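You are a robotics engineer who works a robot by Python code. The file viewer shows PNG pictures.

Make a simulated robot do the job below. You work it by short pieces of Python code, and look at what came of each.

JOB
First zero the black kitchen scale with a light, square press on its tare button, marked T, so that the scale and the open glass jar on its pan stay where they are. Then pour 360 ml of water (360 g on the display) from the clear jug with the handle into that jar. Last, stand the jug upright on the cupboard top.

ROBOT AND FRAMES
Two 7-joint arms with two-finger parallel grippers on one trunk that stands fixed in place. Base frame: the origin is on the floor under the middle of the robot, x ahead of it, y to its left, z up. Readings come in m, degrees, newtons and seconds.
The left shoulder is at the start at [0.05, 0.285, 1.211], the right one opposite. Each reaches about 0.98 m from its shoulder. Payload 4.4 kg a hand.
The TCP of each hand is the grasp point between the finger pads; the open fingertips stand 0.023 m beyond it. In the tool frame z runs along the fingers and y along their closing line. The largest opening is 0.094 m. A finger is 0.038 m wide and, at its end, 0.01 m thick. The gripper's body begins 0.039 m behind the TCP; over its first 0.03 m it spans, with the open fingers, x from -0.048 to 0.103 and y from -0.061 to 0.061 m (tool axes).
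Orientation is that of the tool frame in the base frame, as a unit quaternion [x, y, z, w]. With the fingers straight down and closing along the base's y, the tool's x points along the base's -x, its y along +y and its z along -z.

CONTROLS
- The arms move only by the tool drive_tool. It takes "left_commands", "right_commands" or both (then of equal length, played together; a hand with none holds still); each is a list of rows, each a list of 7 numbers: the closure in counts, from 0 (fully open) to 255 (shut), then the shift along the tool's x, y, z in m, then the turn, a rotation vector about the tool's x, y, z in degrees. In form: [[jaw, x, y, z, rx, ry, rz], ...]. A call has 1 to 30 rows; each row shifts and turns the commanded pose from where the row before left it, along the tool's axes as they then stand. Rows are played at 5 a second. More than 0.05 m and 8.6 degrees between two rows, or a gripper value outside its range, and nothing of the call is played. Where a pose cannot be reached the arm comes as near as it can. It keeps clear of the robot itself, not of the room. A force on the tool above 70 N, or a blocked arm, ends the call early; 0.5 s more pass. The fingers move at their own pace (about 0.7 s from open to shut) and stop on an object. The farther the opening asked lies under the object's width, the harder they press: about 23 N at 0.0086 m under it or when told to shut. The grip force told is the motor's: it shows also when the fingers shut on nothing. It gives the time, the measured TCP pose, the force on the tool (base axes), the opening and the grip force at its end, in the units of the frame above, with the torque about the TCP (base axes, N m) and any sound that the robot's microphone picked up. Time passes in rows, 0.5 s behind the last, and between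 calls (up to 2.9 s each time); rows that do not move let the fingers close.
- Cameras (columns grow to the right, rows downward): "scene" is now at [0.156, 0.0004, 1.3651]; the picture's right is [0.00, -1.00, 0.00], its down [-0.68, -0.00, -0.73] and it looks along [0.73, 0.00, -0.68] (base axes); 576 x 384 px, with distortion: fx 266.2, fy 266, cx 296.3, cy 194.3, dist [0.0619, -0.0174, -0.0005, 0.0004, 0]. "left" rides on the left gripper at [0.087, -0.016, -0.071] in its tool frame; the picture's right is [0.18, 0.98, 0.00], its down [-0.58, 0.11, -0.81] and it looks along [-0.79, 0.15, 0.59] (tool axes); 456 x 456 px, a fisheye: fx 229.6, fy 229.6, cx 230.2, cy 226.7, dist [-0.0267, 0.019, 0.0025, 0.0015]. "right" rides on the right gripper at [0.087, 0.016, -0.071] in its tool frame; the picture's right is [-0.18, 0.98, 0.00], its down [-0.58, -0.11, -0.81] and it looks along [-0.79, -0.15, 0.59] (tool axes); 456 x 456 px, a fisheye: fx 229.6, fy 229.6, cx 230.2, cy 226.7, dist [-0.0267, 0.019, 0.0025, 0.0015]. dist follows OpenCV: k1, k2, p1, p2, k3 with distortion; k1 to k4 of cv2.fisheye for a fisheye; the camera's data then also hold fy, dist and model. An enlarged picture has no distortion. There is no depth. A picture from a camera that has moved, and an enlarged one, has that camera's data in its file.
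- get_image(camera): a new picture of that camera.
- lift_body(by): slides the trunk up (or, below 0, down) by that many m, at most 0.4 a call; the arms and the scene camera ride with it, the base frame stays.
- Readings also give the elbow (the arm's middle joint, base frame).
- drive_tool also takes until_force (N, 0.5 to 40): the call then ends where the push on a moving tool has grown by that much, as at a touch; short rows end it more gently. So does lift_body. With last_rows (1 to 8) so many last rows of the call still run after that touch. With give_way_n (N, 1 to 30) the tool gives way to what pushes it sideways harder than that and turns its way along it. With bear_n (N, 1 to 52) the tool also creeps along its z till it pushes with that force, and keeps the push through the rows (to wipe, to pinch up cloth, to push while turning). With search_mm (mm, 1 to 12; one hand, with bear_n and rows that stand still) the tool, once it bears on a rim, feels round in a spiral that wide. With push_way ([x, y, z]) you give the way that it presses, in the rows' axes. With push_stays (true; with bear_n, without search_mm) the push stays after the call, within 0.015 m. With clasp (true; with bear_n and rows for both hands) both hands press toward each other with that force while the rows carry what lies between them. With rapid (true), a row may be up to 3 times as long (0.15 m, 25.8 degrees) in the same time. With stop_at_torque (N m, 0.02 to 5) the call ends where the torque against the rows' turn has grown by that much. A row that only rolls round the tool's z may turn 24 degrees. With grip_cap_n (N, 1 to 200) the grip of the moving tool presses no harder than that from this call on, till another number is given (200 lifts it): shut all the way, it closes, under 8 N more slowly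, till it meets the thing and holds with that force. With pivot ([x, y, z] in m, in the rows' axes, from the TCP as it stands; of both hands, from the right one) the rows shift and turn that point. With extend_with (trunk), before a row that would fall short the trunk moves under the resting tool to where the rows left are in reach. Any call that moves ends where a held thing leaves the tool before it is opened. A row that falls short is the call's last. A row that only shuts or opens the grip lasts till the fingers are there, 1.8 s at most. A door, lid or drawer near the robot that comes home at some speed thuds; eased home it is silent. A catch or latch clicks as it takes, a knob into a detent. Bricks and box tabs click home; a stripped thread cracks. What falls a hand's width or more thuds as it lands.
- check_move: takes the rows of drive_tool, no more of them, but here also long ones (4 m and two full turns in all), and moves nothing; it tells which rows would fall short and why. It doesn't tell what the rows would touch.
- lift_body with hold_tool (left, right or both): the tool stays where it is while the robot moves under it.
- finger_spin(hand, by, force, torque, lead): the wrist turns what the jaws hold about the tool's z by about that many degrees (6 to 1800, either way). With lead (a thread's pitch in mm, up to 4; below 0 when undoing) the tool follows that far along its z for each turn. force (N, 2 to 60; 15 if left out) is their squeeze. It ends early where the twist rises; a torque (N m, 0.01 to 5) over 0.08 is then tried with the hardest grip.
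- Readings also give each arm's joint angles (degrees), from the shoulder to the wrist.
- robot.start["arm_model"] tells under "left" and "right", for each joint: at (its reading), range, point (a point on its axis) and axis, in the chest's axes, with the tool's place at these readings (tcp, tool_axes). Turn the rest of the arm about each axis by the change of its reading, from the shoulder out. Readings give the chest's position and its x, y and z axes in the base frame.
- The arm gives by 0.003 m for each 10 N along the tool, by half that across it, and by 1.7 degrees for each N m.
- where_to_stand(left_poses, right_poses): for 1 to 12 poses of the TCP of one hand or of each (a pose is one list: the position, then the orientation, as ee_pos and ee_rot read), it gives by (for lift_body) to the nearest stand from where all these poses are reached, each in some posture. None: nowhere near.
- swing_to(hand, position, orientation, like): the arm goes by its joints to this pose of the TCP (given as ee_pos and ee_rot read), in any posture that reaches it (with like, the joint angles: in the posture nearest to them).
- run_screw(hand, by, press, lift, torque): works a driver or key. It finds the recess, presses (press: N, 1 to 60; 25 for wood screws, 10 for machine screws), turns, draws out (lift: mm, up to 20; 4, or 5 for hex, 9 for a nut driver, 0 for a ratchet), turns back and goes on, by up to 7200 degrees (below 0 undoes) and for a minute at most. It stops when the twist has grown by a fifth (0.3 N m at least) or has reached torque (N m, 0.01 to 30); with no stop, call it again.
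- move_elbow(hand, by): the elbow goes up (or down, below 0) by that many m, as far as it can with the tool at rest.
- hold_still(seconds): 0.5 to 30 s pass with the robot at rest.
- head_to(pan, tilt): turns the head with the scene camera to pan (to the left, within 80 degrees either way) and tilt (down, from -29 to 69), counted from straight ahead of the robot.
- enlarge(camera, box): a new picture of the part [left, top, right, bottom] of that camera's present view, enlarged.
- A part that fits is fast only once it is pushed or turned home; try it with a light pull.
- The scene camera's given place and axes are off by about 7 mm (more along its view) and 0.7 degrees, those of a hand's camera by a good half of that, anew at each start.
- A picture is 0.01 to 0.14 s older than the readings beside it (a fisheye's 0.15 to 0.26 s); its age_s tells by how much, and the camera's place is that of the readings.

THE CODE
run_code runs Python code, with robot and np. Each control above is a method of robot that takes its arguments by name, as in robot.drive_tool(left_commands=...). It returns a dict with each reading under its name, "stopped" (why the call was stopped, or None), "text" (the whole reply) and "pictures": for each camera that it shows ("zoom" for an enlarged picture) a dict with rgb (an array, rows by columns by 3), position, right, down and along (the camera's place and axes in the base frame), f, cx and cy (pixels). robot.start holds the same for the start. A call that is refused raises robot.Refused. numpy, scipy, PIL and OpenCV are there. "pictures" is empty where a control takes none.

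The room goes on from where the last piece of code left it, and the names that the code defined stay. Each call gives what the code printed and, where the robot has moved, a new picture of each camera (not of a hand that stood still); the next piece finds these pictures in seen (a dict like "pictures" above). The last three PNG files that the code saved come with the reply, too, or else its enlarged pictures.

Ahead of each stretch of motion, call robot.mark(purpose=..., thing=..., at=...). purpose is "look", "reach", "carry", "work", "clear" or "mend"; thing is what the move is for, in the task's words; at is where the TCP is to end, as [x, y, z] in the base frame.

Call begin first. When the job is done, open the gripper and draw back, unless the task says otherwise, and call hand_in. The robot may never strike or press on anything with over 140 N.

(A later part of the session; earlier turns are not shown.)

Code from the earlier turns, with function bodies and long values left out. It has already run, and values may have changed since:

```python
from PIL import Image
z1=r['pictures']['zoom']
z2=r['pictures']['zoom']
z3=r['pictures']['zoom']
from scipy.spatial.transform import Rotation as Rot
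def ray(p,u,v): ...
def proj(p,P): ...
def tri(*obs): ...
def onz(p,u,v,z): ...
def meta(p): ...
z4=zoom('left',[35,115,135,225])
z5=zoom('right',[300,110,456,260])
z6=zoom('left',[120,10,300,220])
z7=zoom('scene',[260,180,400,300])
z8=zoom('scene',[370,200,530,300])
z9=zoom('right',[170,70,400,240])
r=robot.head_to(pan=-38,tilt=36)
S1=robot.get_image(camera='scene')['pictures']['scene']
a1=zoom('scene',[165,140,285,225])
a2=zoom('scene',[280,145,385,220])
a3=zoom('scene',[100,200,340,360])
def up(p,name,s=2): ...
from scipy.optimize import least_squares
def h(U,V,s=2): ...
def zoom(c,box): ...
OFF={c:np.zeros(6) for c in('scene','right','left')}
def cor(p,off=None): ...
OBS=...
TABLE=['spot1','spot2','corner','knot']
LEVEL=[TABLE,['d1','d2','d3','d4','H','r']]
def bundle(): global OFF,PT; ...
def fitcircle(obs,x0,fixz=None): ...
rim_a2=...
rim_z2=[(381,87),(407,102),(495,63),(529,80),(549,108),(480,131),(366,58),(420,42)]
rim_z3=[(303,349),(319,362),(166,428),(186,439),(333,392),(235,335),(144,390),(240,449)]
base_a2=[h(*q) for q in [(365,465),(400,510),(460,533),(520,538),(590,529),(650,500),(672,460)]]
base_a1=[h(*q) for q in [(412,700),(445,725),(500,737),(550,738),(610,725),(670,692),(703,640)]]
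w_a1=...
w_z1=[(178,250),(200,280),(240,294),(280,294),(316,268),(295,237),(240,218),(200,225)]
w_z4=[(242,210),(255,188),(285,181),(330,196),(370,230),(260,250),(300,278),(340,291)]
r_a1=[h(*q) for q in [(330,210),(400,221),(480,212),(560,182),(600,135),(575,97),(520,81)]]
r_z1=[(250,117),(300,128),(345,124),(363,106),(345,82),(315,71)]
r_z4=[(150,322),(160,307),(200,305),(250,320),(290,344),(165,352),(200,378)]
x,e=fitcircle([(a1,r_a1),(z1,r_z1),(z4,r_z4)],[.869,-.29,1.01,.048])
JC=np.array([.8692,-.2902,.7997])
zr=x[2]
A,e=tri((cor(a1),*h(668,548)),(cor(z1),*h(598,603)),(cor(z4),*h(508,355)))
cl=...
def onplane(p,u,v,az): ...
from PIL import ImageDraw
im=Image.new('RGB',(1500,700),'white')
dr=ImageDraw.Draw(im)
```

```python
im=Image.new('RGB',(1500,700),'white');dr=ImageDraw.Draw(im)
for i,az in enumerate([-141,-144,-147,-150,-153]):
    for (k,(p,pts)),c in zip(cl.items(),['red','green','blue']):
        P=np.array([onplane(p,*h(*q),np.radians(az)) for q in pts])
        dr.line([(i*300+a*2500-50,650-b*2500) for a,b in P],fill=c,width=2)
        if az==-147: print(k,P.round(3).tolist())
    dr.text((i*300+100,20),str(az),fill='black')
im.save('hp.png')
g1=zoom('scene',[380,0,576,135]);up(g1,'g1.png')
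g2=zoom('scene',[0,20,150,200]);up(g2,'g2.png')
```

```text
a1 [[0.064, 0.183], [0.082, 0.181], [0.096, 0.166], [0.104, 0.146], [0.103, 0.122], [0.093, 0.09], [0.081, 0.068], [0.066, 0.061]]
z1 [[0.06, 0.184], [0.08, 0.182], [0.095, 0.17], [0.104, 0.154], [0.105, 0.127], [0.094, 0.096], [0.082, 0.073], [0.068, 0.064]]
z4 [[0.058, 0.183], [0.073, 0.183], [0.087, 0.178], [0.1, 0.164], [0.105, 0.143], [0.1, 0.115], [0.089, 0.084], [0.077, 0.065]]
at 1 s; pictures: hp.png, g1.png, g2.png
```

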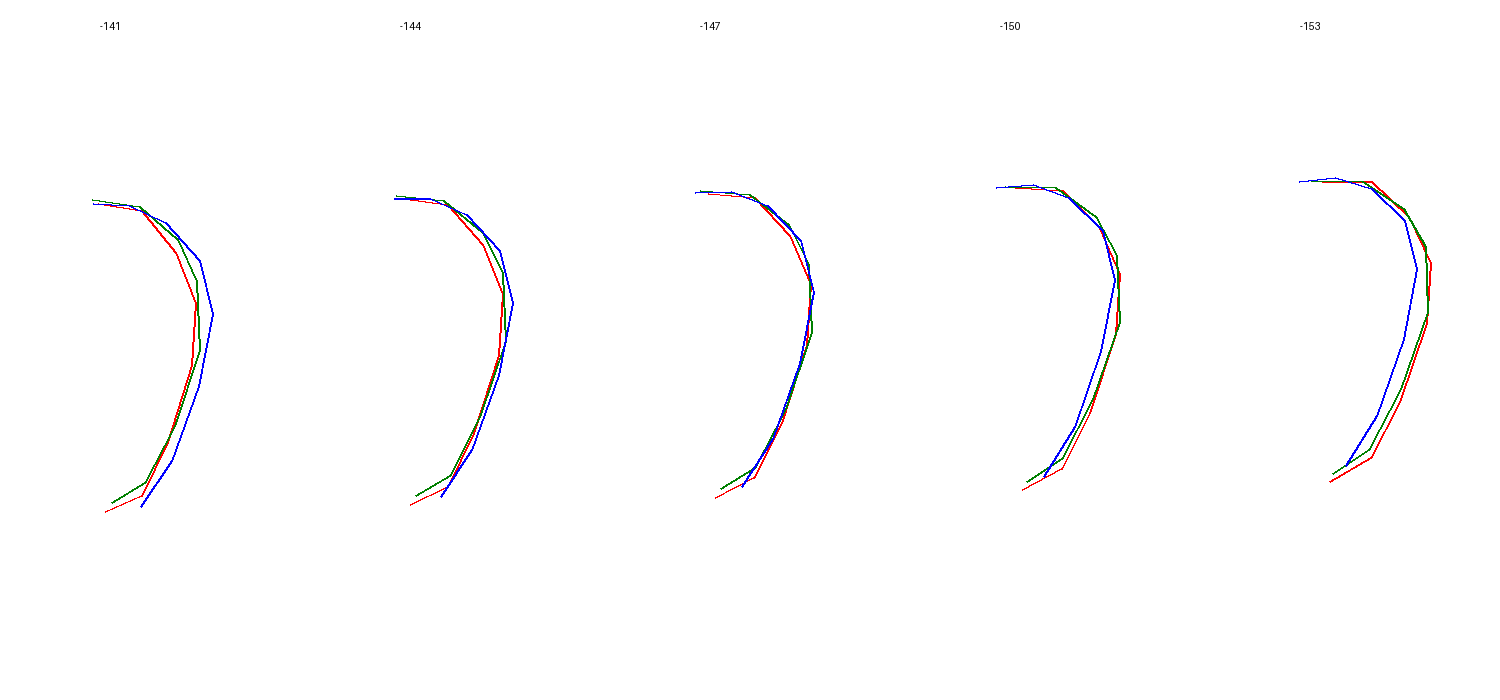

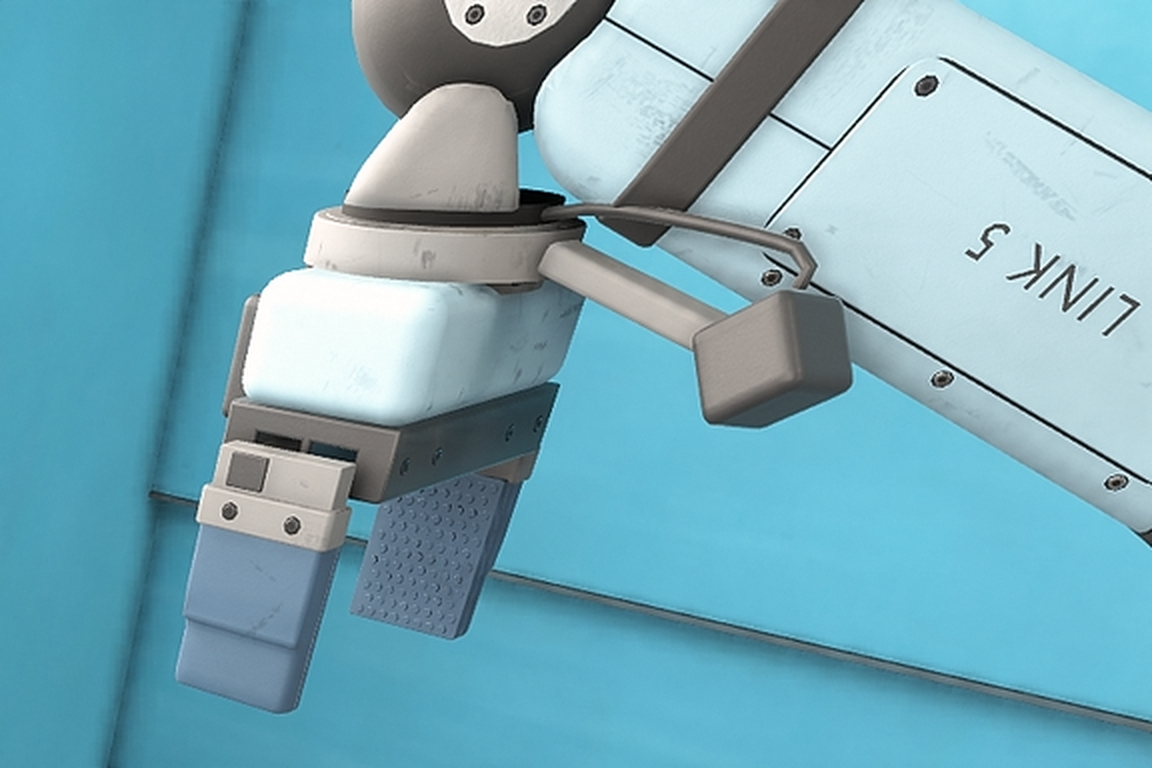

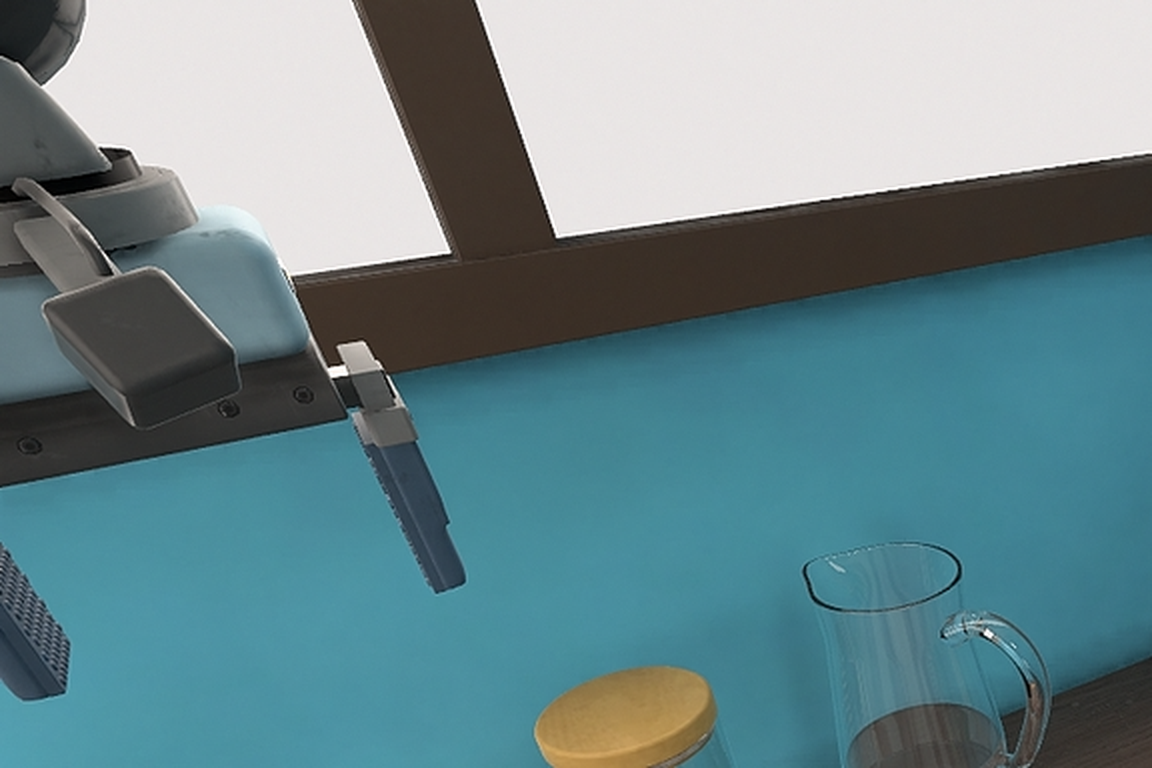

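```python
AZ=np.radians(32.5)
# jug profile from silhouettes: nearest approach of the ray to the axis
def sil(p,u,v):
    o,d=ray(cor(p),u,v);t=((JC-o)[:2]@d[:2])/(d[:2]@d[:2]);X=o+t*d-JC;return round(float(X[2]),3),round(float(np.hypot(*X[:2])),4)
print('L',[sil(a1,*h(*q)) for q in [(300,205),(312,250),(323,290),(332,360),(343,440),(355,530),(366,580),(385,635),(408,692)]])
print('R',[sil(a1,*h(*q)) for q in [(605,150),(609,205),(630,290),(655,365),(680,430),(695,485),(703,580),(705,625)]])
print('z4',[sil(z4,*h(*q)) for q in [(330,603),(398,520),(430,460),(465,405),(812,435)]])
print('floor/wall',[onz(cor(S1),*q,0) for q in [(372,233),(480,305),(560,360)]])
print('flour',fitcircle([(a3,[h(*q) for q in [(240,195),(270,218),(310,222),(360,207),(400,175),(408,145)]])],[.86,-.12,.8,.05],fixz=.7997))
print('spoon',[onz(cor(a3),*h(*q),.807) for q in [(661,369),(1086,130),(1020,118)]])
AM=robot.start['arm_model']['right']
def fk(q,chest=np.array([-.001,-.0002,1.2122])):
    Rm=np.eye(3);t=np.zeros(3);pts=[]
    for i in range(7):
        a=np.array(AM['axis'][i]);a=a/np.linalg.norm(a);p=np.array(AM['point'][i]);pts.append(Rm@p+t+chest)
        Ri=Rot.from_rotvec(a*np.radians(q[i]-AM['at'][i])).as_matrix()
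        t=t+Rm@(p-Ri@p);Rm=Rm@Ri
    return Rm@np.array(AM['tcp'])+t+chest,Rot.from_matrix(Rm@np.array(AM['tool_axes']).T),pts
lo,hi=np.array(AM['range']).T
def ik(P,Rt,q0):
    def res(q):
        p,r,_=fk(q);return np.r_[(p-P)*1000,np.degrees((r*Rt.inv()).as_rotvec())*5,(q-q0)*.02]
    s=least_squares(res,np.clip(q0,lo+.01,hi-.01),bounds=(lo,hi));return s.x,np.linalg.norm(s.fun[:6])
def ori(az,pitch):
    # tool z at azimuth az, pitched down; tool x (camera side) up / ahead
    a,p=np.radians([az,pitch]);f=np.array([np.cos(a),np.sin(a),0]);u=np.array([0,0,1.])
    z=f*np.cos(p)-u*np.sin(p);x=f*np.sin(p)+u*np.cos(p)
    return Rot.from_matrix(np.stack([x,np.cross(z,x),z],1))
def rows_from(P0,R0,poses,jaws):
    rows=[];P,Rr=np.array(P0,float),R0
    if np.isscalar(jaws): jaws=[jaws]*len(poses)
    for (p,r),j in zip(poses,jaws):
        rows.append([float(j)]+[float(v) for v in Rr.inv().apply(p-P)]+[float(v) for v in np.degrees((Rr.inv()*r).as_rotvec())]);P,Rr=np.array(p),r
    return rows
def ease(n,ramp=.3):
    t=(np.arange(n)+.5)/n;v=np.minimum(1,np.minimum(t,1-t)/ramp);v=np.sin(v*np.pi/2);return np.cumsum(v)/v.sum()
def bez(ctrl,s):
    c=[np.array(x,float) for x in ctrl]
    while len(c)>1: c=[(1-s)*a+s*b for a,b in zip(c,c[1:])]
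    return c[0]
def lim(rows):
    a=np.array(rows);return len(rows),np.linalg.norm(a[:,1:4],axis=1).max().round(4),np.linalg.norm(a[:,4:],axis=1).max().round(2)
def pose(r): return np.array(r['right_ee_pos']),Rot.from_quat(r['right_ee_rot'])
def show(r): print({k:v for k,v in r.items() if k not in('text','pictures') and not k.startswith('left') and k not in('chest axes',)})
P0,R0=pose(r) if 'right_ee_pos' in r else pose(robot.start)
T=PT['T'];Ppre=T+[0,0,.023+.035]
path1=[(bez([P0,[.56,-.68,1.12],Ppre+[-.005,-.003,.13],Ppre],s),ori(180+27*min(1,s/.7),90)) for s in ease(16)]
rows1=rows_from(P0,R0,path1,255);print(lim(rows1))
print(robot.check_move(right_commands=rows1)['text'])
q=np.array(AM['at'])
for p,rr in path1: q,e=ik(p,rr,q)
print(q.round(),e,fk(q)[2][3])
```

```text
L [(0.198, 0.049), (0.182, 0.049), (0.166, 0.0489), (0.14, 0.0519), (0.108, 0.0552), (0.071, 0.0593), (0.049, 0.0602), (0.023, 0.0589), (-0.005, 0.0565)]
R [(0.2, 0.0494), (0.179, 0.0475), (0.145, 0.0493), (0.114, 0.0533), (0.085, 0.058), (0.06, 0.0599), (0.016, 0.0569), (-0.005, 0.0547)]
z4 [(0.196, 0.0497), (0.151, 0.0507), (0.12, 0.0551), (0.087, 0.0583), (-0.024, 0.0492)]
floor/wall [array([ 0.9464, -1.3501,  0.    ]), array([ 0.2307, -1.3591,  0.    ]), array([-0.1047, -1.3543,  0.    ])]
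flour (array([ 0.8689, -0.1144,  0.8552,  0.05  ]), array([-0.6,  1.1, -0. , -0.5, -0.7,  0.6]))
spoon [array([ 0.5911, -0.204 ,  0.807 ]), array([ 0.5862, -0.5043,  0.807 ]), array([ 0.6212, -0.4791,  0.807 ])]
(16, np.float64(0.0414), np.float64(3.08))
right hand would fall short: row 5, 6, 7, 8, 9, 10, 11, 13 (row 5: joint 7 at its end (1 is at the shoulder); short by 0.039 m and 3.0 degrees; another posture of the arm reaches the last pose; with extend_with the robot looks for a place from which the rows are in reach)
[ -66.  123.   23.   84.  -89.   43. -172.] 110.07573912894118 [ 0.2695 -0.6347  1.2902]
at 1 s; pictures: scene
```

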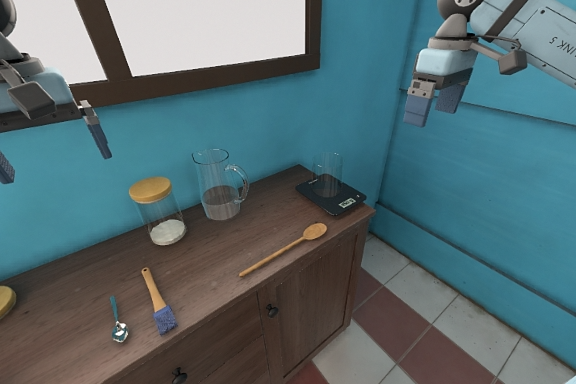

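```python
Rc=dict(robot.start['pictures']['right']);Rc['cam']='right'
def tool(X): return R0.inv().apply(X-P0)
for q in [(103,271),(349,253)]: print('rail',tool(onz(cor(Rc),*q,P0[2]+.039)))
for q in [(385,501),(537,455),(226,440)]: print('rail g1',tool(onz(cor(g1),*h(*q),P0[2]+.039)))
for q in [(176,682),(295,713),(350,613),(455,639)]: print('tips g1',tool(onz(cor(g1),*h(*q),P0[2]-.023)))
def over(p,lines,name,s=2):
    im=Image.fromarray(p['rgb']).resize((p['rgb'].shape[1]*s,p['rgb'].shape[0]*s),Image.LANCZOS);dr=ImageDraw.Draw(im)
    for L,c in lines:
        q=(proj(cor(p),L)+.5)*s-.5
        if len(q)==1: dr.ellipse([q[0,0]-3,q[0,1]-3,q[0,0]+3,q[0,1]+3],outline=c)
        else: dr.line([tuple(a) for a in q],fill=c,width=1)
    im.save(name)
def rect(x0,x1,y,z):
    c=np.array([[x0,-y,z],[x1,-y,z],[x1,y,z],[x0,y,z],[x0,-y,z]])
    c=np.concatenate([np.linspace(a,b,12) for a,b in zip(c,c[1:])]);return R0.apply(c)+P0
L=[(rect(-.024,.024,.05,-.039),'red'),(rect(-.03,.03,.05,-.06),'yellow'),(rect(-.03,.03,.05,-.085),'lime')]
over(g1,L,'o1.png');over(Rc,L,'o2.png')
for az in (117,100,90):
    q=np.array(AM['at'])
    path1=[(bez([P0,[.56,-.68,1.12],Ppre+[-.005,-.003,.13],Ppre],s),ori(180+(az-180)*min(1,s/.7),90)) for s in ease(16)]
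    rows1=rows_from(P0,R0,path1,255);print(lim(rows1),robot.check_move(right_commands=rows1)['text'])
    for p,rr in path1: q,e=ik(p,rr,q)
    print(q.round(),e,fk(q)[2][3])
```

```text
rail [ 0.0244 -0.0501 -0.039 ]
rail [ 0.0225  0.0439 -0.039 ]
rail g1 [ 0.0263  0.0442 -0.039 ]
rail g1 [ 0.0293 -0.0391 -0.039 ]
rail g1 [-0.0436  0.0142 -0.039 ]
tips g1 [-0.0169  0.0578  0.023 ]
tips g1 [0.0214 0.0525 0.023 ]
tips g1 [-0.0171 -0.0456  0.023 ]
tips g1 [ 0.0195 -0.0475  0.023 ]
(16, np.float64(0.0414), np.float64(7.18)) right hand would fall short: row 15, 16 (row 15: joint 1 at its end (1 is at the shoulder); short by 0.009 m and 0.0 degrees; another posture of the arm reaches the last pose; with extend_with the robot looks for a place from which the rows are in reach)
[ -66.  138.    0.   66.  -23.   43. -139.] 14.062789826384506 [ 0.3435 -0.5648  1.3215]
(16, np.float64(0.0414), np.float64(9.11)) right hand would fall short: row 15, 16 (row 15: joint 1 at its end (1 is at the shoulder); short by 0.01 m and 0.0 degrees; another posture of the arm reaches the last pose; with extend_with the robot looks for a place from which the rows are in reach)
[ -66.  138.    0.   66.  -23.   43. -122.] 14.049404292638757 [ 0.3435 -0.5648  1.3215]
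(16, np.float64(0.0414), np.float64(10.25)) right hand would fall short: row 15, 16 (row 15: joint 1 at its end (1 is at the shoulder); short by 0.01 m and 0.0 degrees; another posture of the arm reaches the last pose; with extend_with the robot looks for a place from which the rows are in reach)
[ -66.  138.    0.   66.  -23.   43. -112.] 14.043319415309146 [ 0.3435 -0.5648  1.3215]
at 1 s; pictures: scene, o1.png, o2.png
```

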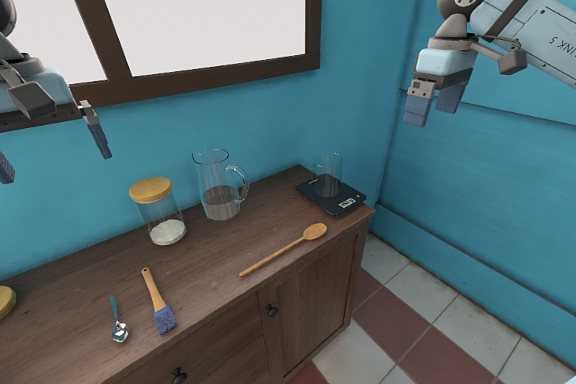

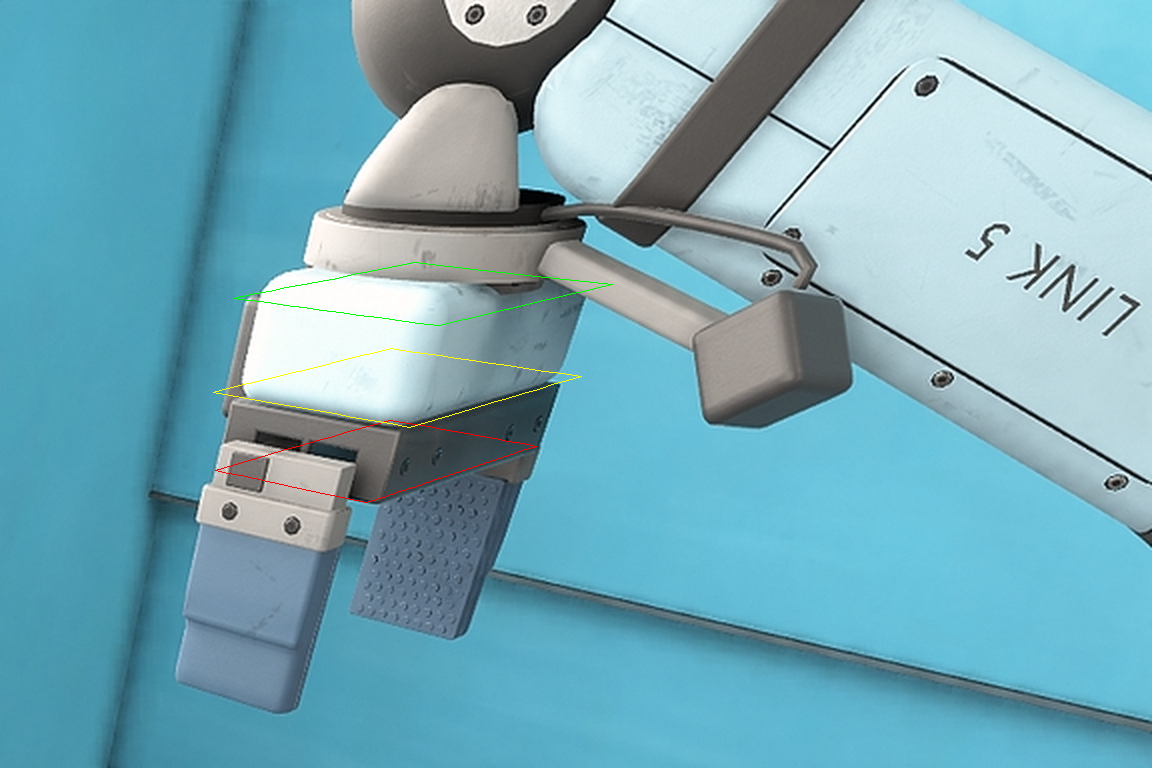

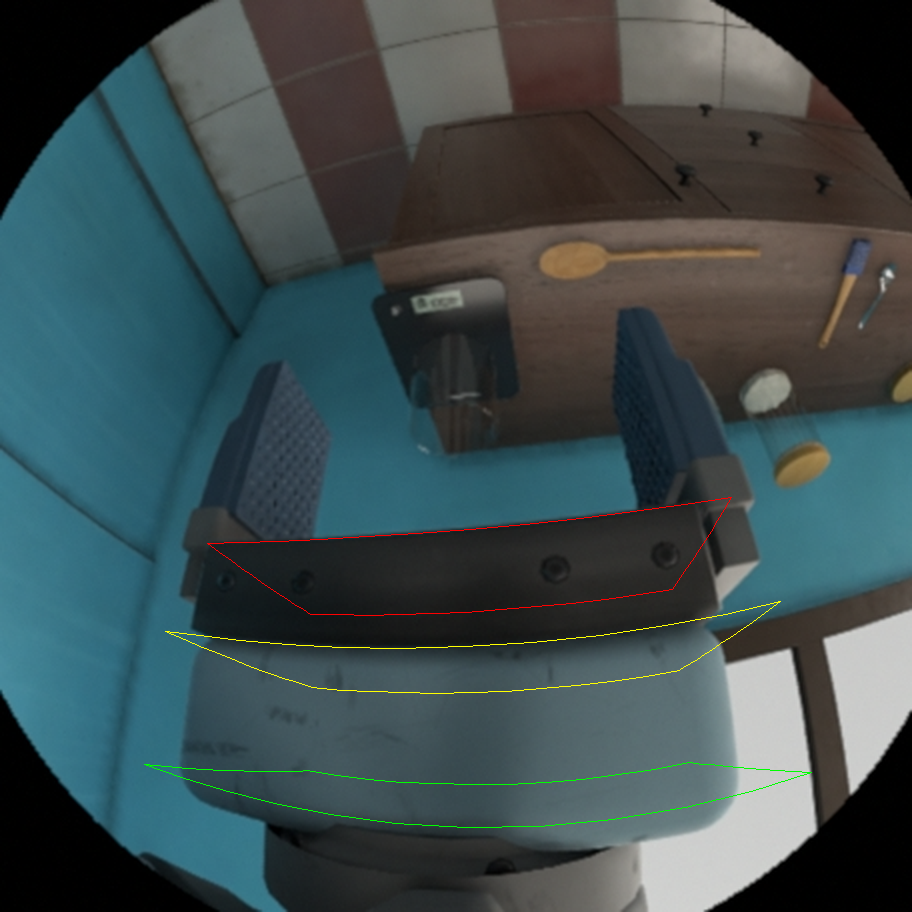

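```python
def fwd(az): a=np.radians(az);return np.array([np.cos(a),np.sin(a),0])
Z=np.array([0,0,1.])
Pg=JC-fwd(32.5)*.080+Z*.11
def pour_pose(lip,az,th,g=(.142,.099),p0=5):
    t=np.radians(th);f=fwd(az);a=f*np.cos(t)-Z*np.sin(t);b=f*np.sin(t)+Z*np.cos(t)
    return np.array(lip)-g[0]*a-g[1]*b,ori(az,th+p0)
keys={'press':(Ppre-[0,0,.038],ori(117,90)),'pre':(Pg-fwd(32.5)*.08,ori(32.5,5)),'grasp':(Pg,ori(32.5,5))}
for az in(0,-30): keys['pour%d'%az]=pour_pose([.72,-.63,.965],az,85)
rng=np.random.default_rng(0)
for k,(p,rr) in keys.items():
    S=[]
    for i in range(40):
        q,e=ik(p,rr,rng.uniform(lo,hi)*.8)
        if e<1: S.append(np.r_[fk(q)[2][3],q])
    S.sort(key=lambda a:a[2]);print(k,p)
    for a in S[::2]: print('  ',a[:3].round(2),a[3:].round().astype(int))
```

```text
press [ 0.6224 -0.6883  0.8391]
   [ 0.28 -0.49  0.93] [  37   28   19   59   10 -103   33]
   [ 0.33 -0.42  0.93] [  43   17   39   59  164  103 -161]
   [ 0.34 -0.41  0.94] [  44   16   43   59  -20 -102   18]
   [ 0.25 -0.56  0.96] [ 34  41  -3  59  35 -98  45]
   [ 0.39 -0.36  0.98] [ 54   8  62  59 -43 -96   7]
   [ 0.23 -0.61  1.01] [ 38  51 -25  59  55 -90  53]
   [ 0.23 -0.62  1.04] [ 43  56 -39  59  64 -86  56]
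   [ 0.44 -0.34  1.07] [ 70   4  91  59 -73 -81  -3]
   [ 0.23 -0.64  1.09] [ 54  60 -62  59  77 -78  59]
   [ 0.45 -0.34  1.11] [ 77   5 102  59 -84 -74  -4]
   [ 0.25 -0.65  1.14] [  72   62  -93   59  -87   69 -120]
   [ 0.25 -0.65  1.15] [ 75  62 -99  59  95 -67  60]
   [ 0.46 -0.36  1.17] [  85    8  118   59 -100  -65   -4]
   [ 0.45 -0.41  1.23] [  94   15  136   59 -123  -54    1]
pre [ 0.7343 -0.3762  0.9097]
   [ 0.23 -0.33  0.84] [ 23   5  19  82  70 -56 112]
   [ 0.24 -0.3   0.84] [ 25   1  25  82  65 -61 110]
   [ 0.28 -0.23  0.87] [ 32 -10  40  82  54 -72 103]
   [ 0.2  -0.5   0.89] [ 22  32 -14  82 -82  28 -63]
   [ 0.2  -0.53  0.9 ] [ 23  36 -20  82 105 -24 115]
   [ 0.32 -0.17  0.91] [ 41 -18  56  82  42 -81  95]
   [ 0.21 -0.56  0.93] [ 27  41 -29  82 119 -18 108]
   [ 0.21 -0.56  0.94] [ 28  43 -31  82 -57  17 -74]
   [ 0.22 -0.58  0.96] [ 31  46 -39  82 138 -13  95]
   [ 0.37 -0.14  0.98] [ 54 -23  77  82  27 -89  83]
   [ 0.37 -0.14  0.98] [ 54 -23  77  82  27 -89  83]
   [ 0.23 -0.59  0.99] [  36   49  -48   82  -16   11 -106]
   [ 0.23 -0.6   1.  ] [  38   51  -52   82   -4   10 -117]
   [ 0.23 -0.61  1.01] [  41   52  -56   82   10   11 -128]
   [ 0.25 -0.61  1.04] [  47   54  -67   82 -143  -13   30]
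   [ 0.26 -0.62  1.06] [  53   55  -77   82   53   15 -162]
   [ 0.29 -0.62  1.12] [  70   55 -102   82 -104  -25    5]
   [ 0.46 -0.22  1.21] [  92  -11  138   82  160   92 -137]
grasp [ 0.8017 -0.3332  0.9097]
   [ 0.28 -0.33  0.86] [ 31   6  11  70  72 -48 110]
   [ 0.28 -0.34  0.86] [  31    7   10   70 -107   47  -69]
   [ 0.27 -0.37  0.87] [ 30  12   2  70  79 -42 113]
   [ 0.27 -0.4   0.87] [ 30  16  -4  70 -96  37 -66]
   [ 0.31 -0.25  0.88] [ 36  -7  32  70  56 -61 103]
   [ 0.27 -0.48  0.91] [ 33  28 -23  70 -77  25 -68]
   [ 0.27 -0.51  0.94] [ 37  33 -34  70 -63  19 -74]
   [ 0.28 -0.51  0.94] [ 37  34 -36  70 -60  18 -75]
   [ 0.36 -0.16  0.96] [ 50 -20  63  70  34 -75  88]
   [ 0.38 -0.15  0.99] [ 55 -22  73  70  28 -78  83]
   [ 0.3  -0.55  1.  ] [  48   42  -59   70   -2   11 -118]
   [ 0.3  -0.56  1.02] [  52   43  -67   70   20   12 -135]
   [ 0.31 -0.56  1.03] [  53   44  -70   70   26   12 -140]
   [ 0.4  -0.14  1.04] [ 64 -23  88  70  18 -81  75]
   [ 0.33 -0.57  1.08] [  66   45  -91   70 -117  -19   15]
   [ 0.34 -0.57  1.11] [  71   45 -101   70 -107  -23   11]
   [ 0.37 -0.55  1.15] [  81   42 -119   70  -93  -31    8]
   [ 0.41 -0.5   1.22] [  94   33 -147   70  -75  -45   10]
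   [ 0.47 -0.24  1.22] [ 94  -8 147  70 -26 -79  40]
pour0 [ 0.609  -0.63    1.0978]
   [ 0.45 -0.3   1.1 ] [ 73  -1  59  79 115 115 -68]
   [ 0.24 -0.64  1.1 ] [  55   59  -28   79 -115  115    5]
   [ 0.45 -0.3   1.1 ] [  73   -1   59   79  -65 -115  112]
   [ 0.45 -0.3   1.1 ] [  73   -1   59   79  -65 -115  112]
   [ 0.23 -0.66  1.15] [  66   66  -49   79 -104  107    8]
   [ 0.22 -0.66  1.16] [  69   66  -53   79   78 -105 -172]
   [ 0.22 -0.66  1.16] [  69   67  -54   79   78 -105 -172]
   [ 0.47 -0.27  1.17] [  83   -5   74   79  -80 -104  108]
   [ 0.22 -0.67  1.19] [ 79  69 -68  79 -96 101   9]
   [ 0.21 -0.67  1.22] [ 90  70 -84  79 -91  96   9]
   [ 0.21 -0.67  1.28] [ 117   67 -121   79  -79   86    8]
   [ 0.21 -0.67  1.29] [ -62  113   57   79  102  -86 -172]
   [ 0.21 -0.66  1.31] [-56 115  47  79 -74  82   7]
   [ 0.44 -0.29  1.38] [114  -2 117  79  59  72 -66]
   [ 0.43 -0.29  1.39] [116  -1 119  79  57  70 -65]
   [ 0.25 -0.59  1.43] [-39 134   5  79 -44  63  -5]
   [ 0.26 -0.57  1.44] [-39 138   1  79 142 -61 172]
   [ 0.28 -0.52  1.47] [-39 146  -9  79 -24  56 -17]
   [ 0.36 -0.4   1.47] [132  14 147  79  19  55 -44]
   [ 0.36 -0.4   1.47] [132  14 147  79  19  55 -44]
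pour-30 [ 0.6239 -0.5745  1.0978]
   [ 0.45 -0.25  1.1 ] [ 73  -7  58  82 113 115 -35]
   [ 0.45 -0.25  1.1 ] [ 73  -7  58  82 113 115 -35]
   [ 0.26 -0.63  1.1 ] [  58   56  -33   82 -113  115   42]
   [ 0.45 -0.25  1.1 ] [  73   -7   58   82  -67 -115  145]
   [ 0.45 -0.25  1.1 ] [  73   -7   58   82  -67 -115  145]
   [ 0.26 -0.64  1.12] [  61   59  -39   82 -109  112   43]
   [ 0.25 -0.64  1.13] [  63   60  -43   82 -107  110   43]
   [ 0.46 -0.23  1.14] [ 79 -10  68  82 104 108 -37]
   [ 0.46 -0.22  1.17] [ 84 -12  74  82  98 103 -38]
   [ 0.24 -0.66  1.18] [ 77  65 -65  82 -97 102  45]
   [ 0.24 -0.66  1.2 ] [  84   66  -75   82   86  -99 -135]
   [ 0.46 -0.21  1.23] [ 92 -13  87  82  88  94 -39]
   [ 0.23 -0.65  1.29] [-63 116  58  82 -77  84  44]
   [ 0.24 -0.63  1.36] [ 132   57 -147   82  -65   74   41]
   [ 0.44 -0.23  1.36] [112 -10 114  82  65  74 -34]
   [ 0.29 -0.51  1.47] [-40 147  -3  82 -28  56  22]
   [ 0.29 -0.51  1.47] [-40 147  -3  82 -28  56  22]
at 1 s; pictures: none, as the robot has not moved
```

```python
Pab=np.array([T[0]-.006,T[1]-.003,1.01]);Rp=ori(117,90)
qa,e=ik(Pab,Rp,np.array([68,62,-72,65,-92,88,-120.]));print(qa.round(1),e,fk(qa)[2][3])
q0=np.array(AM['at'])
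for s in np.linspace(0,1,11):
    p,rr,pts=fk(q0+(qa-q0)*s);print(p,rr.apply([0,0,1]),pts[3])
```

```text
[  73.    68.2  -70.8   68.9  -97.    90.9 -117.5] 0.001003115014163477 [ 0.2165 -0.6684  1.1679]
[ 0.3949 -0.5632  1.2146] [ 0.0001  0.0001 -1.    ] [ 0.0629 -0.7054  1.2034]
[ 0.414  -0.5868  1.1925] [ 0.0052  0.0623 -0.998 ] [ 0.065  -0.7047  1.1882]
[ 0.4342 -0.6071  1.1672] [ 0.0104  0.1154 -0.9933] [ 0.0713 -0.7033  1.1734]
[ 0.4556 -0.6235  1.1397] [ 0.0141  0.157  -0.9875] [ 0.0816 -0.7012  1.16  ]
[ 0.4783 -0.636   1.1114] [ 0.0152  0.1854 -0.9825] [ 0.0956 -0.6983  1.149 ]
[ 0.502  -0.6451  1.0839] [ 0.0137  0.1989 -0.9799] [ 0.1127 -0.6947  1.1411]
[ 0.5262 -0.6519  1.0587] [ 0.0099  0.1959 -0.9806] [ 0.1323 -0.6905  1.1371]
[ 0.5504 -0.6581  1.0373] [ 0.0052  0.1753 -0.9845] [ 0.1534 -0.6857  1.1376]
[ 0.5739 -0.6654  1.021 ] [ 0.0009  0.1359 -0.9907] [ 0.1751 -0.6803  1.1427]
[ 0.5962 -0.6759  1.0114] [-0.0012  0.0774 -0.997 ] [ 0.1965 -0.6745  1.1529]
[ 0.6164 -0.6913  1.01  ] [-0.  0. -1.] [ 0.2165 -0.6684  1.1679]
at 1 s; pictures: none, as the robot has not moved
```

```python
robot.mark(purpose='reach',thing='tare button of the scale',at=[float(v) for v in T+[0,0,.035]])
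r=robot.swing_to(hand='right',position=Pab.tolist(),orientation=Rp.as_quat().tolist(),like=qa.tolist());show(r)
```

```text
{'stopped': None, 'time_s': 5.6, 'right_ee_pos': [0.6166, -0.6908, 1.0104], 'right_ee_rot': [0.523, 0.852, 0.001, -0.001], 'right_ft_force': [0.4, -0.1, -0.1], 'right_moment': [-0.02, 0.03, -0.01], 'right_grip_width': 0.0942, 'right_gripper_force': 0.0, 'right_joint angles': [72.1, 68.2, -69.3, 69.0, -97.4, 91.4, -117.4], 'right_elbow': [0.2165, -0.6668, 1.1662], 'trunk travel left (down, up)': [-0.291, 0.273], 'chest position': [-0.001, -0.0003, 1.212], 'head pan, tilt': [-38.1, 36.1]}
at 6 s; pictures: scene, right
```

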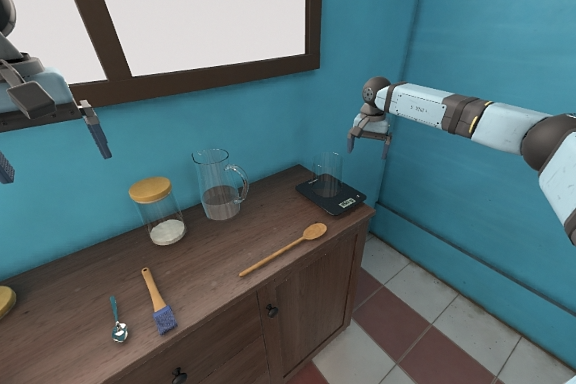

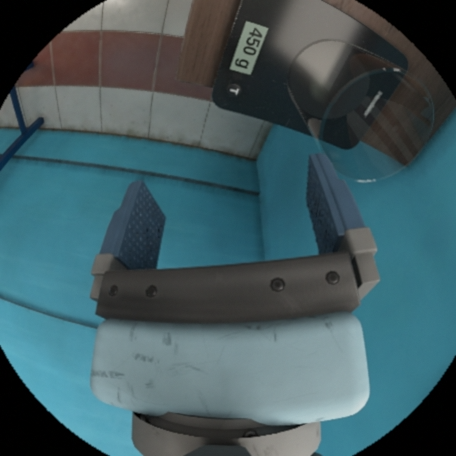

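```python
b1=zoom('right',[175,10,285,120]);b2=zoom('right',[275,25,445,195])
def circ(c,rad,z): t=np.linspace(0,2*np.pi,60);return np.stack([c[0]+rad*np.cos(t),c[1]+rad*np.sin(t),z+0*t],1)
L=[([PT[n]],'red') for n in('T','d1','d2','d3','d4','corner','H','r')]
over(b1,L,'b1.png');over(b2,L+[([p],'yellow') for p in circ([.7265,-.6342],.054,.9399)[::4]],'b2.png')
```

```text
at 6 s; pictures: b1.png, b2.png
```

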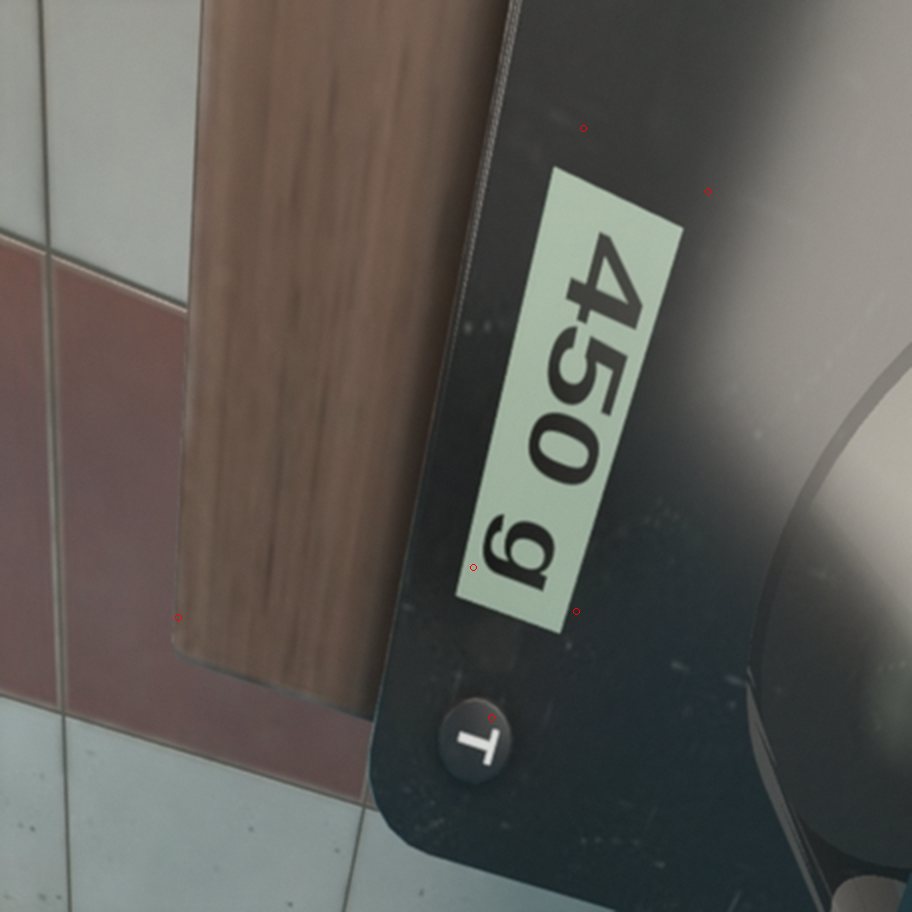

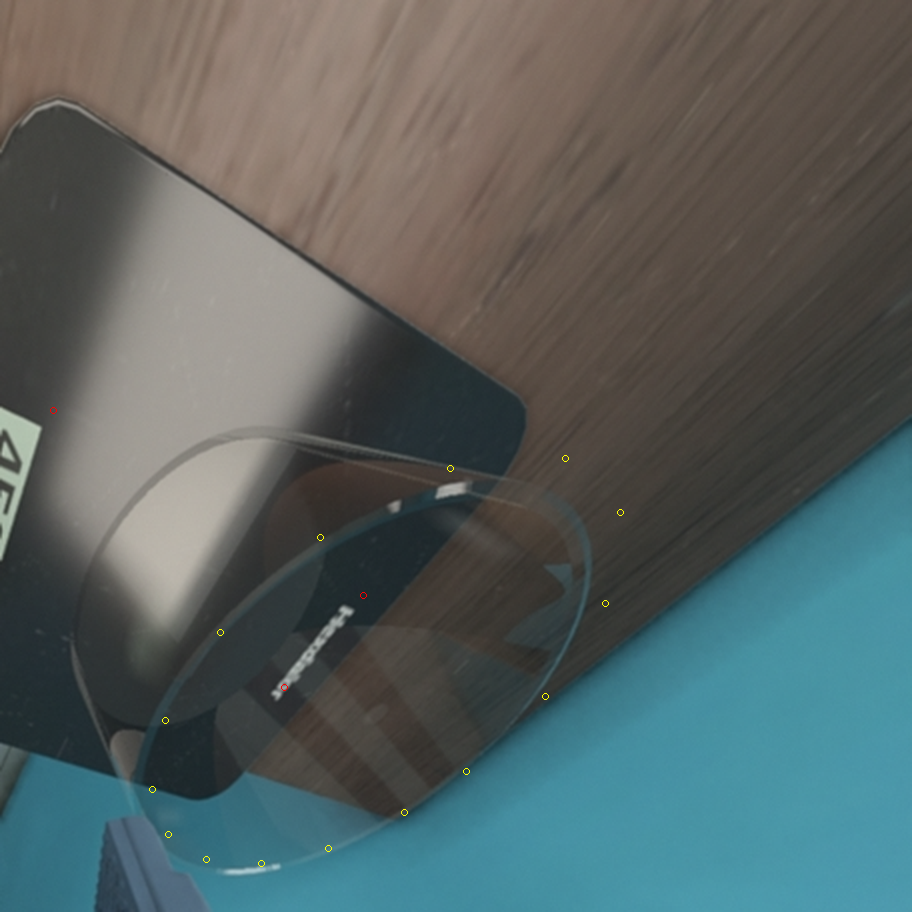

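```python
for n,q in dict(T=(480,743),d1=(684,228),d2=(560,633),d3=(455,595),d4=(554,166),corner=(175,648)).items(): OBS[n].append((b1,*h(*q)))
OBS['H'].append((b2,*h(349,608)));OBS['r'].append((b2,*h(275,698)))
bundle()
rim_b2=[h(*q) for q in [(450,490),(394,508),(300,565),(220,642),(165,712),(140,780),(160,842),(235,872),(278,866),(400,812),(500,731),(570,640),(588,560),(555,500)]]
x,e=fitcircle([(a2,rim_a2),(z2,rim_z2),(z3,rim_z3),(b2,rim_b2)],[.7265,-.6342,.94,.054]);print(x,e);JAR=x
print([onz(cor(b1),*h(*q),PT['T'][2]) for q in [(440,740),(512,742),(478,700),(472,785),(476,742)]])
```

```text
T [ 0.6196 -0.6912  0.8204] [-0.3  0.2 -0.6  1.  -0.3  0.2 -0.5 -0.3]
d1 [ 0.6312 -0.6065  0.8185] [-1.  -0.1  0.  -0.3  0.2 -0.4 -0.2  0.1]
d2 [ 0.6309 -0.6667  0.8181] [-0.2 -0.1  0.8 -0.1  0.1 -0.2 -0.3  0.4]
d3 [ 0.6068 -0.6664  0.818 ] [ 0.9  0.2 -0.1  0.1  0.  -0.1  0.5 -0.4]
d4 [ 0.6074 -0.6063  0.8182] [ 1.8  0.1  0.3 -1.1 -0.2 -0.1  0.9  0. ]
hole [ 0.7631 -0.0269  0.8078] [-0.2  0.4 -0.5  0.2  0.2  0.4  0.1 -0.1]
spot1 [ 0.6165 -0.148   0.8008] [-0.5  0.1  0.3 -0.6 -1.   0.5  0.  -0. ]
spot2 [ 0.6449 -0.2665  0.8005] [ 0.2 -1.   1.2 -0.8  0.2 -0.1  0.2  0. ]
spend [ 0.5908 -0.2067  0.8072] [-0.5 -0.4 -0.8  0.2 -0.2 -1.2 -0.   0.2]
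corner [ 0.5458 -0.699   0.8004] [-0.3  0.3 -0.3 -0.3 -0.3 -0.1]
H [ 0.7954 -0.6162  0.8182] [-0.4  0.1 -0.2  0.   0.6 -0.1  0.4 -0.1]
r [ 0.794  -0.6571  0.8184] [ 0.1  0.5 -0.2  0.5 -0.6  0.2 -0.6 -0.2]
knot [ 0.8121 -0.4119  0.8007] [ 0.2  0.2  0.4 -0.1 -0.2  0.3]
tsp [0.7367 0.053  0.8012] [ 0.   0.6 -0.7  0.7  0.5  0.5  0.1  0.2]
scene [-0.0076 -0.0021  0.0081] [ 0.5784 -0.3547  0.7357]
right [ 0.0004 -0.001  -0.0078] [-0.257  -0.3694  0.2407]
left [-0.     -0.0007  0.0015] [-0.0153  0.0182  0.2084]
[ 0.7235 -0.6365  0.9421  0.0537] [-1.6 -0.7 -0.5 -1.2  0.2 -2.8 -0.7 -0.4 -0.5  1.7 -0.8  0.9  0.7 -2.2
 -2.5 -4.   1.   0.5 -0.2  0.  -0.1  0.5 -1.   2.5 -0.8  1.  -0.5 -0.3
  1.7  3.7  1.4  0.2  2.2  0.5  0.8  1.7  1.5 -0.6 -0.  -0.4]
[array([ 0.6105, -0.6933,  0.8204]), array([ 0.6271, -0.689 ,  0.8204]), array([ 0.6169, -0.6831,  0.8204]), array([ 0.6206, -0.7005,  0.8204]), array([ 0.6189, -0.6914,  0.8204])]
at 6 s; pictures: none, as the robot has not moved
```

```python
T=np.array([.619,-.6914,.8204])
P,Rr=pose(r);Ppre=T+[0,0,.023+.018]
path=[(bez([P,P-Z*.05,Ppre+Z*.04,Ppre],s),Rp) for s in ease(9,.5)]
rows=rows_from(P,Rr,path,255);print(lim(rows),[round(p[2],3) for p,_ in path],robot.check_move(right_commands=rows)['text'])
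robot.mark(purpose='reach',thing='tare button of the scale',at=Ppre.tolist())
r=robot.drive_tool(right_commands=rows);show(r)
c1=zoom('scene',[290,130,410,220]);c2=zoom('right',[165,90,315,240])
P,Rr=pose(r)
def trect(P,Rr,z):
    c=np.array([[-.019,-.01,z],[.019,-.01,z],[.019,.01,z],[-.019,.01,z],[-.019,-.01,z]]);return Rr.apply(c)+P
L=[(trect(P,Rr,.023),'lime'),(trect(P,Rr,P[2]-T[2]),'yellow'),([T],'red')]
over(c1,L,'c1.png');over(c2,L,'c2.png')
```

```text
(9, np.float64(0.0271), np.float64(0.18)) [np.float64(1.006), np.float64(0.993), np.float64(0.972), np.float64(0.946), np.float64(0.919), np.float64(0.895), np.float64(0.876), np.float64(0.865), np.float64(0.861)] every row is in reach
{'stopped': None, 'time_s': 7.8, 'right_ee_pos': [0.619, -0.6927, 0.8598], 'right_ee_rot': [0.523, 0.852, 0.001, -0.001], 'right_ft_force': [0.2, -0.1, -0.2], 'right_moment': [-0.02, -0.03, 0.03], 'right_grip_width': 0.0, 'right_gripper_force': 15.9, 'right_joint angles': [60.6, 63.5, -71.5, 61.6, -97.4, 76.9, -120.0], 'right_elbow': [0.2292, -0.6529, 1.115], "right joints allow a turn about the tool's z of": [290.0, -50.0], 'trunk travel left (down, up)': [-0.291, 0.273], 'chest position': [-0.001, -0.0002, 1.212], 'head pan, tilt': [-38.1, 36.1]}
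at 8 s; pictures: scene, right, c1.png, c2.png
```

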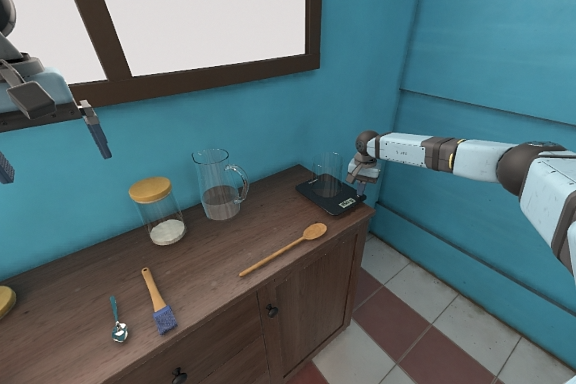

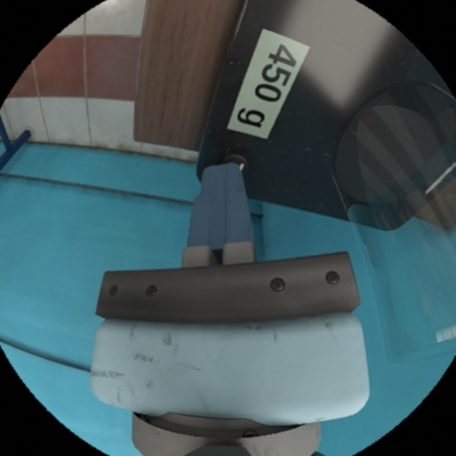

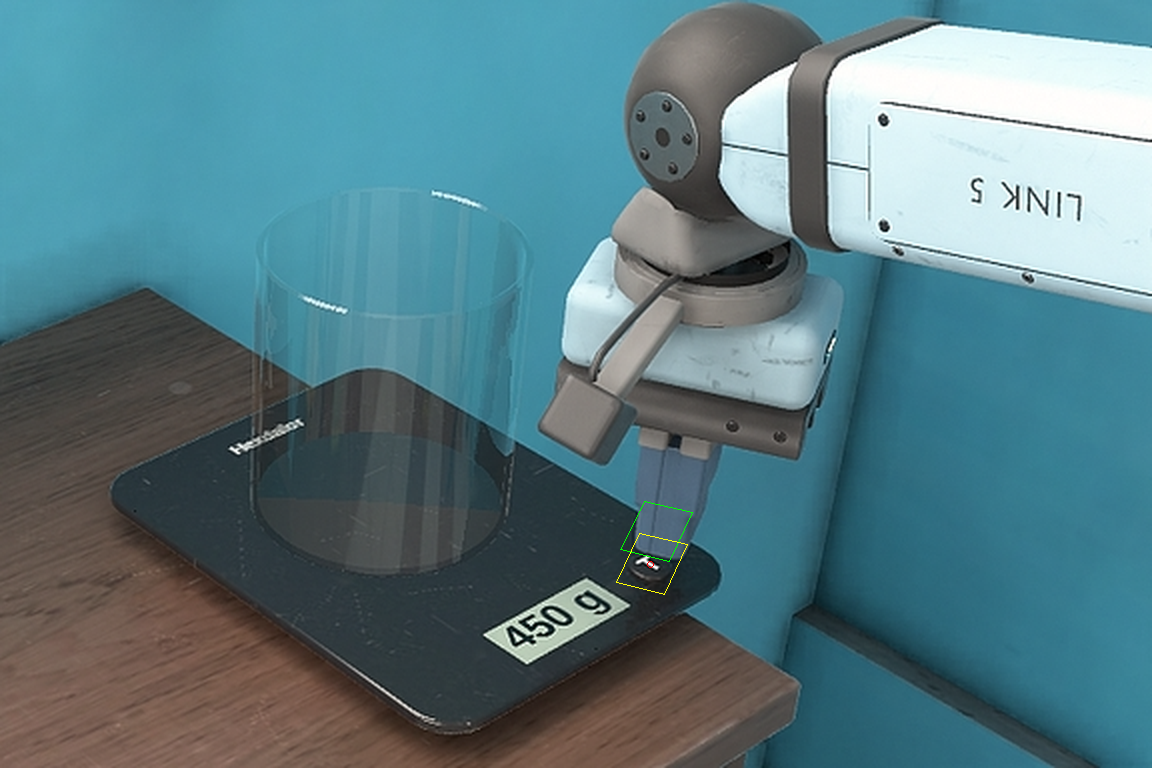

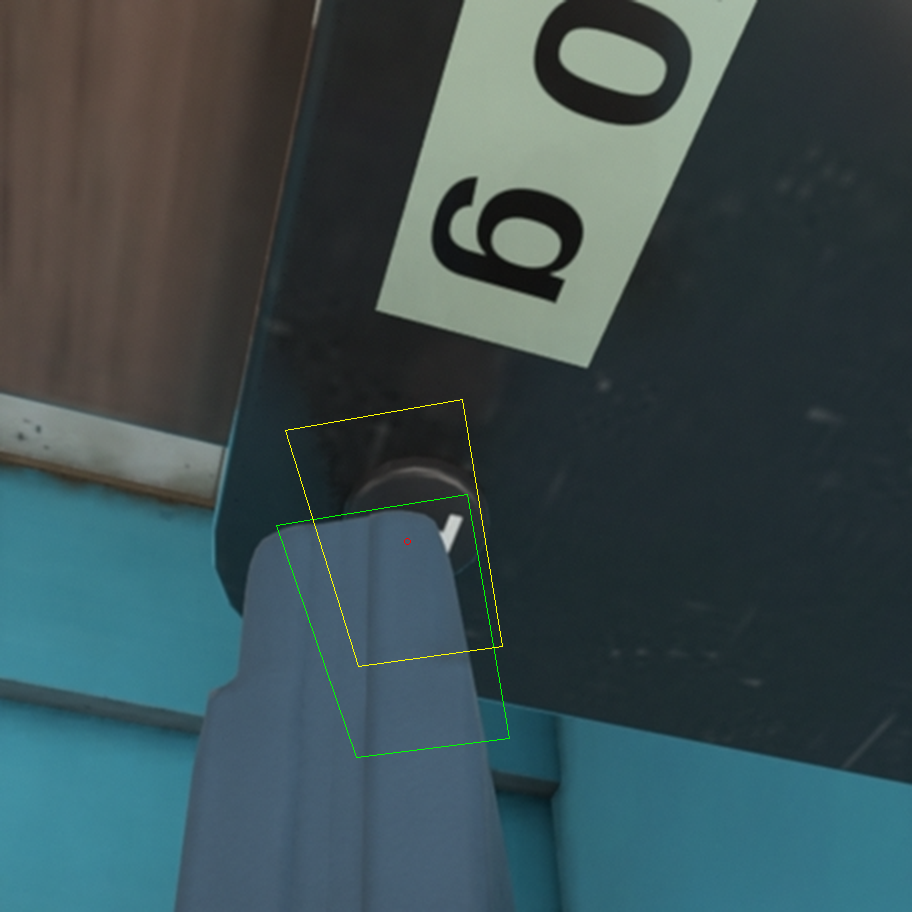

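```python
rows=[[255,.0004,.001,.004],[255,.0004,.001,.004],[255,.0002,.0005,.003]]+[[255,0,0,.0006,] for _ in range(18)]+[[255,0,0,0],[255,0,0,-.004],[255,0,0,-.008],[255,0,0,-.008]]
rows=[x+[0,0,0] for x in rows]
robot.mark(purpose='work',thing='tare button of the scale',at=(T+[0,0,.022]).tolist())
r=robot.drive_tool(right_commands=rows,until_force=3,last_rows=4);print(r['text'])
c3=zoom('scene',[280,145,385,220])
```

```text
time_s: 13.7
left_ee_pos: [0.618, -0.0047, 1.2141]
left_ee_rot: [0.001, 1.0, 0.0, 0.0]
left_ft_force: [0.5, -0.2, -0.1]
left_moment: [-0.02, 0.04, 0.01]
left_grip_width: 0.0938
left_gripper_force: 0.1
left_joint angles: [88.4, 8.2, -63.7, 79.0, 82.9, -115.2, 68.9]
left_elbow: [0.4677, 0.3283, 1.2091]
right_ee_pos: [0.6206, -0.6912, 0.8602]
right_ee_rot: [0.523, 0.852, 0.001, -0.001]
right_ft_force: [0.2, -1.0, 0.5]
right_moment: [0.02, -0.01, -0.01]
right_grip_width: 0.0
right_gripper_force: 16.0
right_joint angles: [60.7, 63.1, -71.4, 61.4, -97.6, 77.1, -119.9]
right_elbow: [0.237, -0.6485, 1.1162]
right joints allow a turn about the tool's z of: [290.0, -50.0]
a touch in row 21; it went on from row 22
trunk travel left (down, up): [-0.29, 0.273]
chest position: [-0.001, -0.0002, 1.212]
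chest axes: [[1.0, 0.0, 0.0], [0.0, 1.0, 0.0], [0.0, 0.0, 1.0]]
head pan, tilt: [-38.1, 36.1]
heard: click
at 14 s; pictures: scene, 035_zoom.png
```

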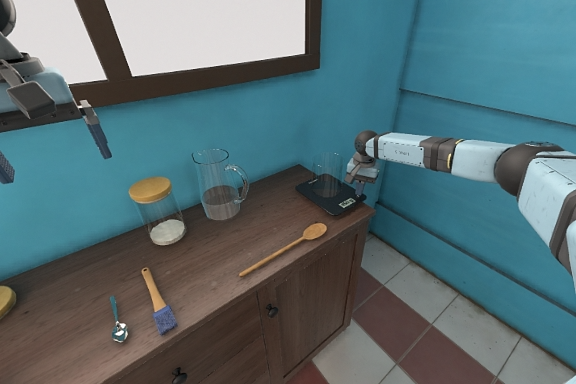

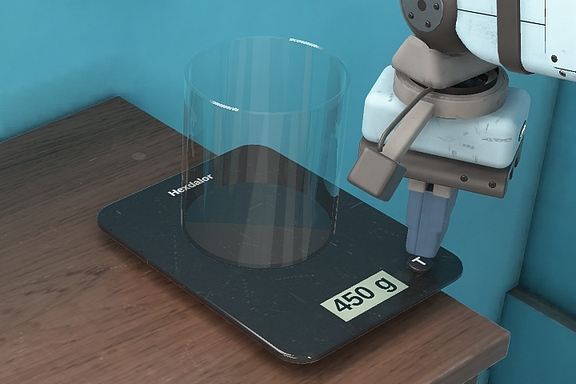

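```python
r=robot.hold_still(seconds=1.0);show(r)
c3=zoom('scene',[280,145,385,220])
```

```text
{'stopped': None, 'time_s': 14.7, 'right_ee_pos': [0.6205, -0.6914, 0.8605], 'right_ee_rot': [0.523, 0.852, 0.001, -0.001], 'right_ft_force': [-0.6, -0.7, -1.0], 'right_mean force': [-0.03, -0.15, -0.13], 'right_moment': [0.01, 0.0, 0.01], 'right_grip_width': 0.0, 'right_gripper_force': 15.9, 'right_joint angles': [60.7, 63.1, -71.3, 61.4, -97.6, 77.1, -119.9], 'right_elbow': [0.2339, -0.6511, 1.1147], 'trunk travel left (down, up)': [-0.29, 0.273], 'chest position': [-0.001, -0.0002, 1.212], 'head pan, tilt': [-38.1, 36.1]}
at 15 s; pictures: scene, 038_zoom.png
```

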